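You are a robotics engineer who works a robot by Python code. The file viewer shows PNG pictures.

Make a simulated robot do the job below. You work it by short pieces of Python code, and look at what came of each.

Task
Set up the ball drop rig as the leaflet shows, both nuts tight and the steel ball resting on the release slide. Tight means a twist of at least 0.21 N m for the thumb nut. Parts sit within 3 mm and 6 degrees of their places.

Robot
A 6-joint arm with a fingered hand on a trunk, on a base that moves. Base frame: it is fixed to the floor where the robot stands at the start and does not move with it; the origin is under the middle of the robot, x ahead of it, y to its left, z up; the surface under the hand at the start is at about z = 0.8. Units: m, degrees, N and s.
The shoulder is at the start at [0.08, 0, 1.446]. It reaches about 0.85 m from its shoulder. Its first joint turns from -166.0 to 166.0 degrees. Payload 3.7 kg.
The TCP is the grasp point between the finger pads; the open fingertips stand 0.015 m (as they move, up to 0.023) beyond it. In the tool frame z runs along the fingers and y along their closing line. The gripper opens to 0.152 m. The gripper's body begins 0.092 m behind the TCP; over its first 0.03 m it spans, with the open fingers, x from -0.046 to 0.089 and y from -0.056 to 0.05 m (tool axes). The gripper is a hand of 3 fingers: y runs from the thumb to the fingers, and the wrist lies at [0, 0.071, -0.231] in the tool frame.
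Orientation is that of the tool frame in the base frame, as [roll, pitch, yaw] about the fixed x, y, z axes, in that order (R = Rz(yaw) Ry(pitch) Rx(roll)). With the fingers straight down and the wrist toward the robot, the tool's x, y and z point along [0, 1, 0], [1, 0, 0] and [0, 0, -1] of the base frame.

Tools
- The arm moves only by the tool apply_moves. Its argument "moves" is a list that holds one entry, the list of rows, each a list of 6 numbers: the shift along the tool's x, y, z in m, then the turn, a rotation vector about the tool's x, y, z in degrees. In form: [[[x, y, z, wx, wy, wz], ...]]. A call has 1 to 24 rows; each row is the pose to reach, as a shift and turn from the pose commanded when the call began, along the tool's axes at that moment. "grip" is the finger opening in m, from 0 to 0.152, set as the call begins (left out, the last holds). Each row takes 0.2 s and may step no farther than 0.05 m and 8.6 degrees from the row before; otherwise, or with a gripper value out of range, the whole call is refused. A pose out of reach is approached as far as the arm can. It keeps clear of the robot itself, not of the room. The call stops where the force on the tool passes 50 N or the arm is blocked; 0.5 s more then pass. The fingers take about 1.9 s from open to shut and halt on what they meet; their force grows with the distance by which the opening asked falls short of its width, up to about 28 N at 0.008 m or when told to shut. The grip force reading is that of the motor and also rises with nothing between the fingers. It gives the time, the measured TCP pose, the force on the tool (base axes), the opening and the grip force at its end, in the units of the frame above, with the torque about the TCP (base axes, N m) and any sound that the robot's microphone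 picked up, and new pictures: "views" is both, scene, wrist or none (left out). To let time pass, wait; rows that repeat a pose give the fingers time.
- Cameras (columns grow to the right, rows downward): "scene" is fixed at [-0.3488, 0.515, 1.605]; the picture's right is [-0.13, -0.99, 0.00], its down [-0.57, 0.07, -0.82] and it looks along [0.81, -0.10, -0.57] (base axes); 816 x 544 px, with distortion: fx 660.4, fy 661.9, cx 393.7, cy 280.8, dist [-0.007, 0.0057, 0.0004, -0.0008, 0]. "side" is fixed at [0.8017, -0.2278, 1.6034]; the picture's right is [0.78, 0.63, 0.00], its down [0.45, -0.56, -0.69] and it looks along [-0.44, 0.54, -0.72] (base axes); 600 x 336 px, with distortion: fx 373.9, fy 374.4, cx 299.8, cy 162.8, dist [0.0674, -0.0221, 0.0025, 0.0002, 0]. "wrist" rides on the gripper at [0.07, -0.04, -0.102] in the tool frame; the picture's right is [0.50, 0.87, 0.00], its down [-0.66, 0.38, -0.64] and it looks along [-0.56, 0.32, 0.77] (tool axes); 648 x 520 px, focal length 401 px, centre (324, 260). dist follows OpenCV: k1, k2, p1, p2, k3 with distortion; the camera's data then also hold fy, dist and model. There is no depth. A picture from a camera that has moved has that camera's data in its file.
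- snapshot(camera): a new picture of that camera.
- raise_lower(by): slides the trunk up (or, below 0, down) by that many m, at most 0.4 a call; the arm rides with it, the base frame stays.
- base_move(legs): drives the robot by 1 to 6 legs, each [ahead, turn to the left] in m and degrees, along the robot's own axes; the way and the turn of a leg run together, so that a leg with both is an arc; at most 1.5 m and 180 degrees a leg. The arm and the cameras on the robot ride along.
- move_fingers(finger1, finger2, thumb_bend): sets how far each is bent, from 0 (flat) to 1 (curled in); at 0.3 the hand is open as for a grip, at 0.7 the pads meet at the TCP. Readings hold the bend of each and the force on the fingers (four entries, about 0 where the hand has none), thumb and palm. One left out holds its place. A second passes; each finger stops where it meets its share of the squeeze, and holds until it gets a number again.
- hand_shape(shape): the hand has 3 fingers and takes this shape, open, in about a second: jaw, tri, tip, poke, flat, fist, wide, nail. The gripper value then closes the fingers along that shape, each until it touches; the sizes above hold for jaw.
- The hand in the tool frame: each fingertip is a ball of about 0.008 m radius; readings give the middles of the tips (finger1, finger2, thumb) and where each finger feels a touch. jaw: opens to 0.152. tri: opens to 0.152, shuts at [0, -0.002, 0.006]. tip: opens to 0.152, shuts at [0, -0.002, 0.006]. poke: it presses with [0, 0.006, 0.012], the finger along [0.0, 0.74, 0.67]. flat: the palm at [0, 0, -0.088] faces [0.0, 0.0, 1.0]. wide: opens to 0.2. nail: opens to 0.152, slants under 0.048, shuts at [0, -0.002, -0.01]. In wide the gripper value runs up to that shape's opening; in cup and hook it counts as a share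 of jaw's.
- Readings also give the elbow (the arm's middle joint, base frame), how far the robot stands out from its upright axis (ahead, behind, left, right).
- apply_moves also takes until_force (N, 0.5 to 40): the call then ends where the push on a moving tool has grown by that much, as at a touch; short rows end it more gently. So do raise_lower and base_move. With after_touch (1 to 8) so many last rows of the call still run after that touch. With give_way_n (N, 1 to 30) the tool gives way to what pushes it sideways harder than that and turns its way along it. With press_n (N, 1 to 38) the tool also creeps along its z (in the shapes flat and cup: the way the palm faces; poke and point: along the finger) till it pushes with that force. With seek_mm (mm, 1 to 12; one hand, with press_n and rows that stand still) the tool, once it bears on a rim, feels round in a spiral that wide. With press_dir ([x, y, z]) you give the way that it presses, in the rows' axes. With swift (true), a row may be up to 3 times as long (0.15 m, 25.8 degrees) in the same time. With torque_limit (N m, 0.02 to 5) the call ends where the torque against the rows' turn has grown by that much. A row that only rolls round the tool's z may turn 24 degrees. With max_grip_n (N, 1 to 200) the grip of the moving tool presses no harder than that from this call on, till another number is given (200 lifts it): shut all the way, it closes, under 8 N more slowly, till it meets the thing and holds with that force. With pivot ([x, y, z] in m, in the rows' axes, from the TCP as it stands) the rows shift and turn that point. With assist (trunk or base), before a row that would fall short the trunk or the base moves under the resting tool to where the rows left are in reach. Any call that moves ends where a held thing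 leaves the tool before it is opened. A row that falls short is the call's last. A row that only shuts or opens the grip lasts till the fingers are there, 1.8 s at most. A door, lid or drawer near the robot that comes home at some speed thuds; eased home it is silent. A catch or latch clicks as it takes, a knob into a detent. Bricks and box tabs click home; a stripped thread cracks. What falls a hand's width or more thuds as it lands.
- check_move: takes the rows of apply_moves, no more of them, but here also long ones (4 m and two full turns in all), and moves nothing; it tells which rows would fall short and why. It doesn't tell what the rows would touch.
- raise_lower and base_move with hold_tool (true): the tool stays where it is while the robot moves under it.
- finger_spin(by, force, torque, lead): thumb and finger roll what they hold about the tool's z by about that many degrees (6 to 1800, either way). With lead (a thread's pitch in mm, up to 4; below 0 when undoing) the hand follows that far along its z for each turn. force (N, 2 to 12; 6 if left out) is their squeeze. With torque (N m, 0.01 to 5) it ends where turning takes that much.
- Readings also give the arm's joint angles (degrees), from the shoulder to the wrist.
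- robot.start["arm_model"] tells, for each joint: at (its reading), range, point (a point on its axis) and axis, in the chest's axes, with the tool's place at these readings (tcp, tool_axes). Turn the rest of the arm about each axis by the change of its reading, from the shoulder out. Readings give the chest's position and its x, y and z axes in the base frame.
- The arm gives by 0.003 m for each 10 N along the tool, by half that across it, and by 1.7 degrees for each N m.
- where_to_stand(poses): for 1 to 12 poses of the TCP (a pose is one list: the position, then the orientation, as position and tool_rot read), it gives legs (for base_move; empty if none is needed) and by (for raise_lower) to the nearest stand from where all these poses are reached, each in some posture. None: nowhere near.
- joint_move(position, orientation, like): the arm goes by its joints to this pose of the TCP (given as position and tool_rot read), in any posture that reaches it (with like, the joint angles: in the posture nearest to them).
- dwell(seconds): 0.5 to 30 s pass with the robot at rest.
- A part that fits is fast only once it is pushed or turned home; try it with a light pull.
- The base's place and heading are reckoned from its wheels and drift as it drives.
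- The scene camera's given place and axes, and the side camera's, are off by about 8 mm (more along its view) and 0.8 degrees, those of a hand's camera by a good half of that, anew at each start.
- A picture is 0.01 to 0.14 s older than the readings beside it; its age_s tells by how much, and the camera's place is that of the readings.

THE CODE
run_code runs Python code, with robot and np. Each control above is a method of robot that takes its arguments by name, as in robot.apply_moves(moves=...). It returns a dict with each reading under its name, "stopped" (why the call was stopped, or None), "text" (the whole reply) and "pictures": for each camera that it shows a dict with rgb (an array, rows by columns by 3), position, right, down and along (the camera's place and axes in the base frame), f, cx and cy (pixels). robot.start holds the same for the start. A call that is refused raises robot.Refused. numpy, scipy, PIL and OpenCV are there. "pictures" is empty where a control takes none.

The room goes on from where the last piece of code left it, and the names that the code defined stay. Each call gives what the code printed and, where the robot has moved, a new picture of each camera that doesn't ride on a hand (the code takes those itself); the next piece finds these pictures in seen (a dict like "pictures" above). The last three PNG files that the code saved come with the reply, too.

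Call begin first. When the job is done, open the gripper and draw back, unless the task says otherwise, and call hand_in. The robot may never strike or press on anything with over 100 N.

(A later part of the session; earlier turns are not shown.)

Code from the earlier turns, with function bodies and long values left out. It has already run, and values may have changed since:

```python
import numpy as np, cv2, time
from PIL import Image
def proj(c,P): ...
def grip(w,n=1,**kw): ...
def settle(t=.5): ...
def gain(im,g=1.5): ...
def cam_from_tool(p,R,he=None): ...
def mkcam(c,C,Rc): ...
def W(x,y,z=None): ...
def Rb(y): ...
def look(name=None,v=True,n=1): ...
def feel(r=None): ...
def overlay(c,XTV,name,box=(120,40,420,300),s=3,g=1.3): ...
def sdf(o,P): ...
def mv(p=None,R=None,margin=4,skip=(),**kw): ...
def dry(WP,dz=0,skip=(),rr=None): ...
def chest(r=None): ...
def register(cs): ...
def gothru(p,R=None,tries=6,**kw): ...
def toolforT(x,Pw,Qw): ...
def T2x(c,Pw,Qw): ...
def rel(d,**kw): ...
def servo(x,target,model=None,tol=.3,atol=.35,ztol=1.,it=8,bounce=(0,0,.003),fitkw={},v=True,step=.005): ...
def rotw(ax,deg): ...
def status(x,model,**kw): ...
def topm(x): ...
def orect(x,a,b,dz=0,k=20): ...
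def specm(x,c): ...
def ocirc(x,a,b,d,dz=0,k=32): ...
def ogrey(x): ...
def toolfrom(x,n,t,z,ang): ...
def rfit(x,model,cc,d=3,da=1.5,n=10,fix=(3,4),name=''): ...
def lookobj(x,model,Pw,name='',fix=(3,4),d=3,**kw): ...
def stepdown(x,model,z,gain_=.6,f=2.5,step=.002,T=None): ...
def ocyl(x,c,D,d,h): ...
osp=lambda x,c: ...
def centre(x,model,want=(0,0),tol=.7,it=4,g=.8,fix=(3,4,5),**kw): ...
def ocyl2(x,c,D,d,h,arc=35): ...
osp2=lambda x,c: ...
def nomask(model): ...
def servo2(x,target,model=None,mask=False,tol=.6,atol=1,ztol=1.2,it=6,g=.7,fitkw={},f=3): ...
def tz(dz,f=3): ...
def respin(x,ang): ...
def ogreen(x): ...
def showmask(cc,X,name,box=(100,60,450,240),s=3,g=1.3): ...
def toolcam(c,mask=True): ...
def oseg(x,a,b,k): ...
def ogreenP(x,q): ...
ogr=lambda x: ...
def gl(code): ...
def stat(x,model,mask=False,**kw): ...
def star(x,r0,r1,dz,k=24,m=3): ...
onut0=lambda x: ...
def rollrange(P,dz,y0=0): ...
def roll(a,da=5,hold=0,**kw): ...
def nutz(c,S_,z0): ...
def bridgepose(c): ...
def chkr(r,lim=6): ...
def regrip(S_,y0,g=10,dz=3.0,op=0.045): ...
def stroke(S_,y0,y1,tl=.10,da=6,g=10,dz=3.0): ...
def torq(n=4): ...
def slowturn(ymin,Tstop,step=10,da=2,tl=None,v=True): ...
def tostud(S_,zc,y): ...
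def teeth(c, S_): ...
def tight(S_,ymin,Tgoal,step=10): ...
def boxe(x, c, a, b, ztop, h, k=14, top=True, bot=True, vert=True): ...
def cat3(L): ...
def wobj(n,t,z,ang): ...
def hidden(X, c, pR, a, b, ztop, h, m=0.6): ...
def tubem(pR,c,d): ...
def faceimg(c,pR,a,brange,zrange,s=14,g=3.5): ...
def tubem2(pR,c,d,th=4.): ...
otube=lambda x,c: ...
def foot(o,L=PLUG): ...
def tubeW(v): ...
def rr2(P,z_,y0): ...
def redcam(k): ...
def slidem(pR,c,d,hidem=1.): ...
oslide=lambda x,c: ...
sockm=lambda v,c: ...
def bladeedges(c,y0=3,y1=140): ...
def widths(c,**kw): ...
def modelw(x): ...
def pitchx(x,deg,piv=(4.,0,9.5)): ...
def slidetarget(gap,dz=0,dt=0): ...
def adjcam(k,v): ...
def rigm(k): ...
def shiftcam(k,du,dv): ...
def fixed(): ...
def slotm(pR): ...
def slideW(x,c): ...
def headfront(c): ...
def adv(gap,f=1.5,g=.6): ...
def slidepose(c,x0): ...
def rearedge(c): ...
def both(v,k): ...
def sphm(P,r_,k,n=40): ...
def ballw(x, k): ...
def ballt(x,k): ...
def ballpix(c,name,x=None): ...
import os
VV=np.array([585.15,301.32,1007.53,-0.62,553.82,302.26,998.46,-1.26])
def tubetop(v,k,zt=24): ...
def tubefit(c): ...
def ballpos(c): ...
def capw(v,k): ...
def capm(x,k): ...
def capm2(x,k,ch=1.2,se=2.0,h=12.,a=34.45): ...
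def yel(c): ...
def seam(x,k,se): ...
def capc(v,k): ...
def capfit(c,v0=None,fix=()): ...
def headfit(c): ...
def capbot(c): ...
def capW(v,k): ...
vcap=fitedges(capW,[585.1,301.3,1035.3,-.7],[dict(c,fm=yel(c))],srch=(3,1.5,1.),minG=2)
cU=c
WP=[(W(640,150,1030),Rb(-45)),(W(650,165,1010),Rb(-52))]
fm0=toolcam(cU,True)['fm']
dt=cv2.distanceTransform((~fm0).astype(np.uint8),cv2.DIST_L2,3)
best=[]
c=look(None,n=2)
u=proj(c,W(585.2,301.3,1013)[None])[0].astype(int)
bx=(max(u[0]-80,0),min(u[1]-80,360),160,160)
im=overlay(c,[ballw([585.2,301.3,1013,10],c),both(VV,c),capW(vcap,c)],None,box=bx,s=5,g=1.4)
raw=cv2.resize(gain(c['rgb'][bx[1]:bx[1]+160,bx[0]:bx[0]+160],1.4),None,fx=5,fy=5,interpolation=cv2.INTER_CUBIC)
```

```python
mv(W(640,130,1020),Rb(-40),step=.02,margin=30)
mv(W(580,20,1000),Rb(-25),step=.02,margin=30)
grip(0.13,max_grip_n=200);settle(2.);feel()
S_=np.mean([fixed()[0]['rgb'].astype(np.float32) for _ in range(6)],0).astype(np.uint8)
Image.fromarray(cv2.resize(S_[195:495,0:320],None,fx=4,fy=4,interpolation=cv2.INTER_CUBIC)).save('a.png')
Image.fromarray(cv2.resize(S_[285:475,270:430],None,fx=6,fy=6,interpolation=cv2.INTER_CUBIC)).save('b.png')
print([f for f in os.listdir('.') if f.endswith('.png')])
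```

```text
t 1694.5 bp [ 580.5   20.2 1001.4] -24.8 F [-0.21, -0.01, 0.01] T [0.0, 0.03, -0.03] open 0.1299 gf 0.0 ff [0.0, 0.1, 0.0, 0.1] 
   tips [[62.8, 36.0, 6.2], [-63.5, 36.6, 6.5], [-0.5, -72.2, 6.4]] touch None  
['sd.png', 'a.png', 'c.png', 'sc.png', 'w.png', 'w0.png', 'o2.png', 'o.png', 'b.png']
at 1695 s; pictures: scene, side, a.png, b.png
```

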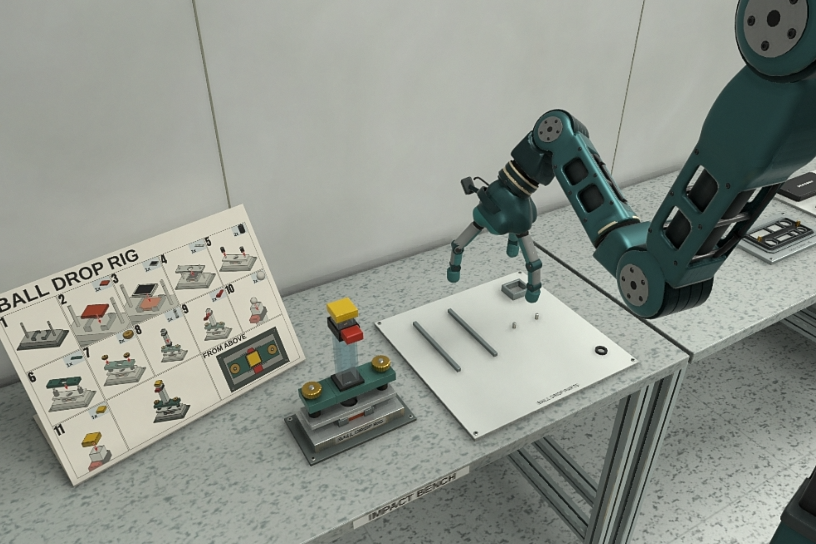

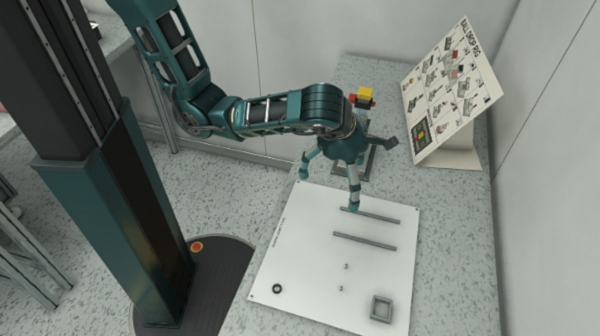

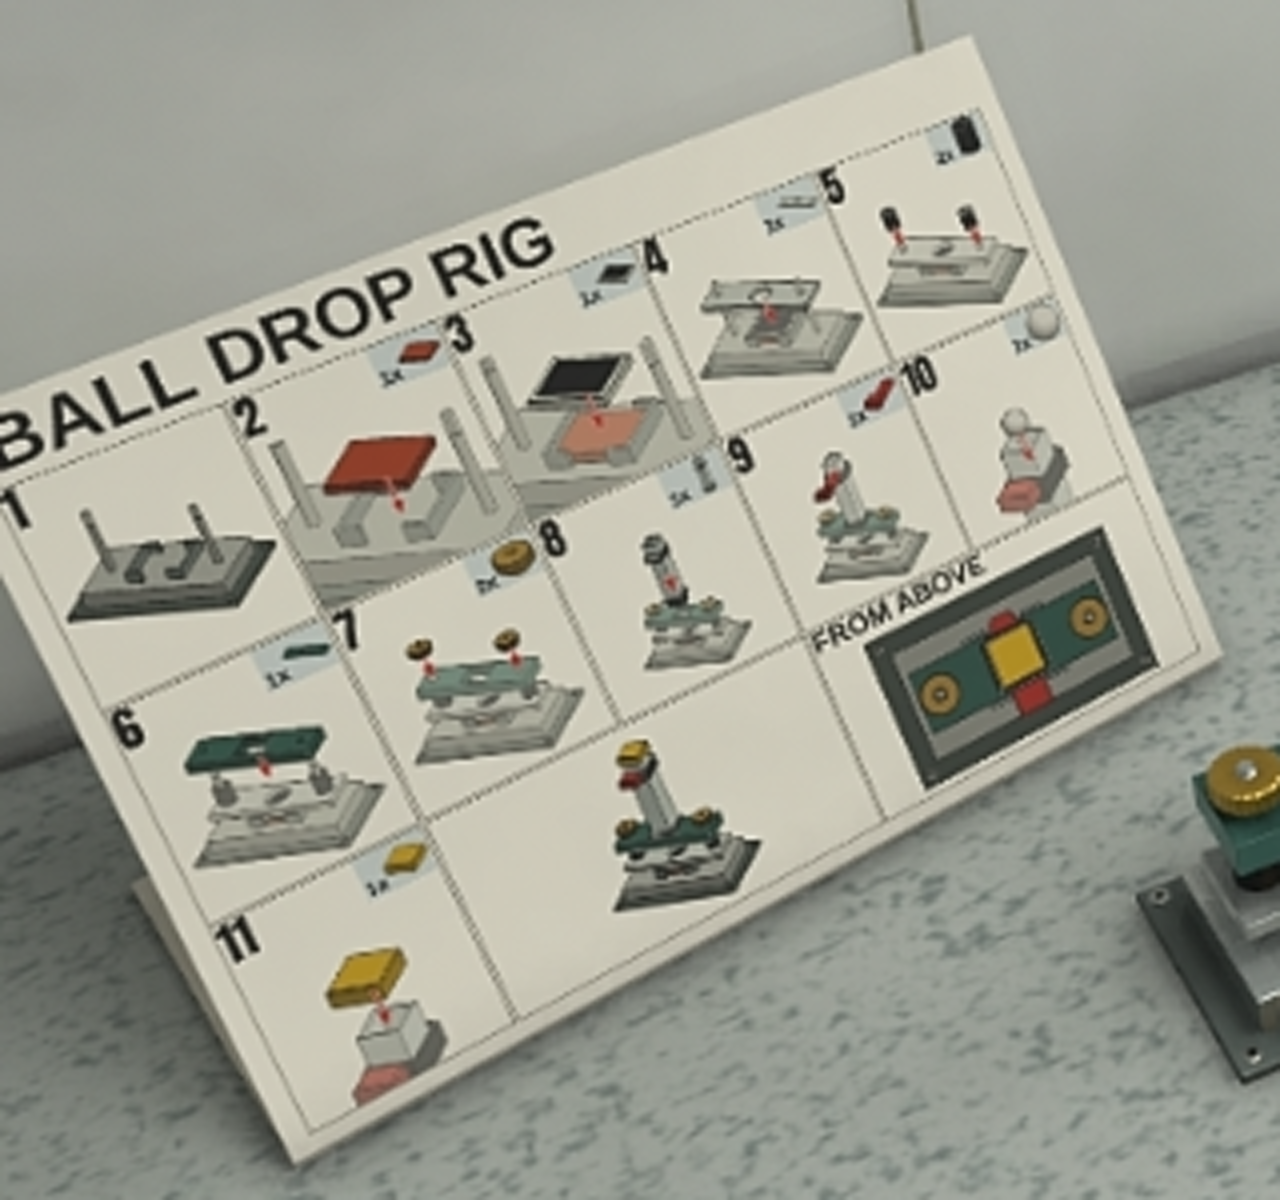

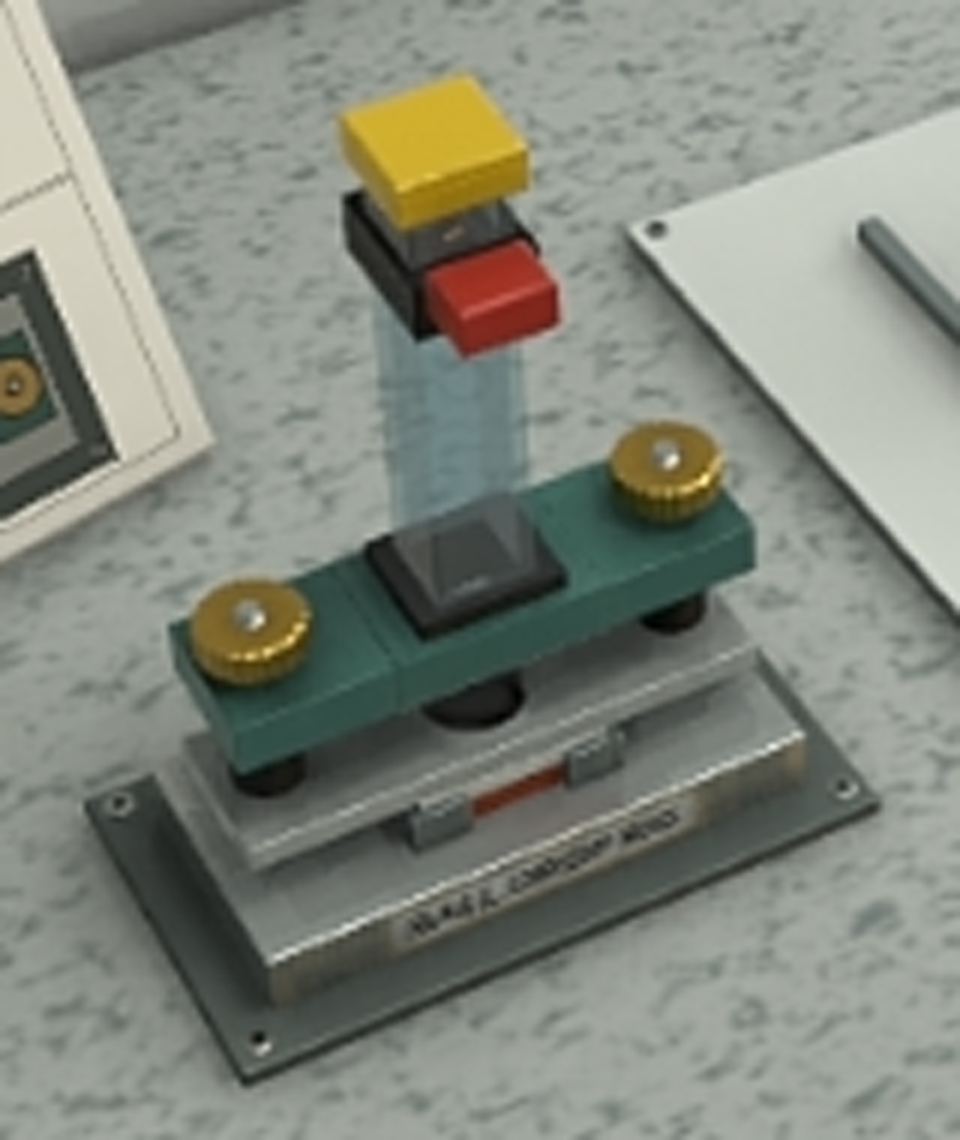

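Request:
hand_in()

```text
Handed in.
```

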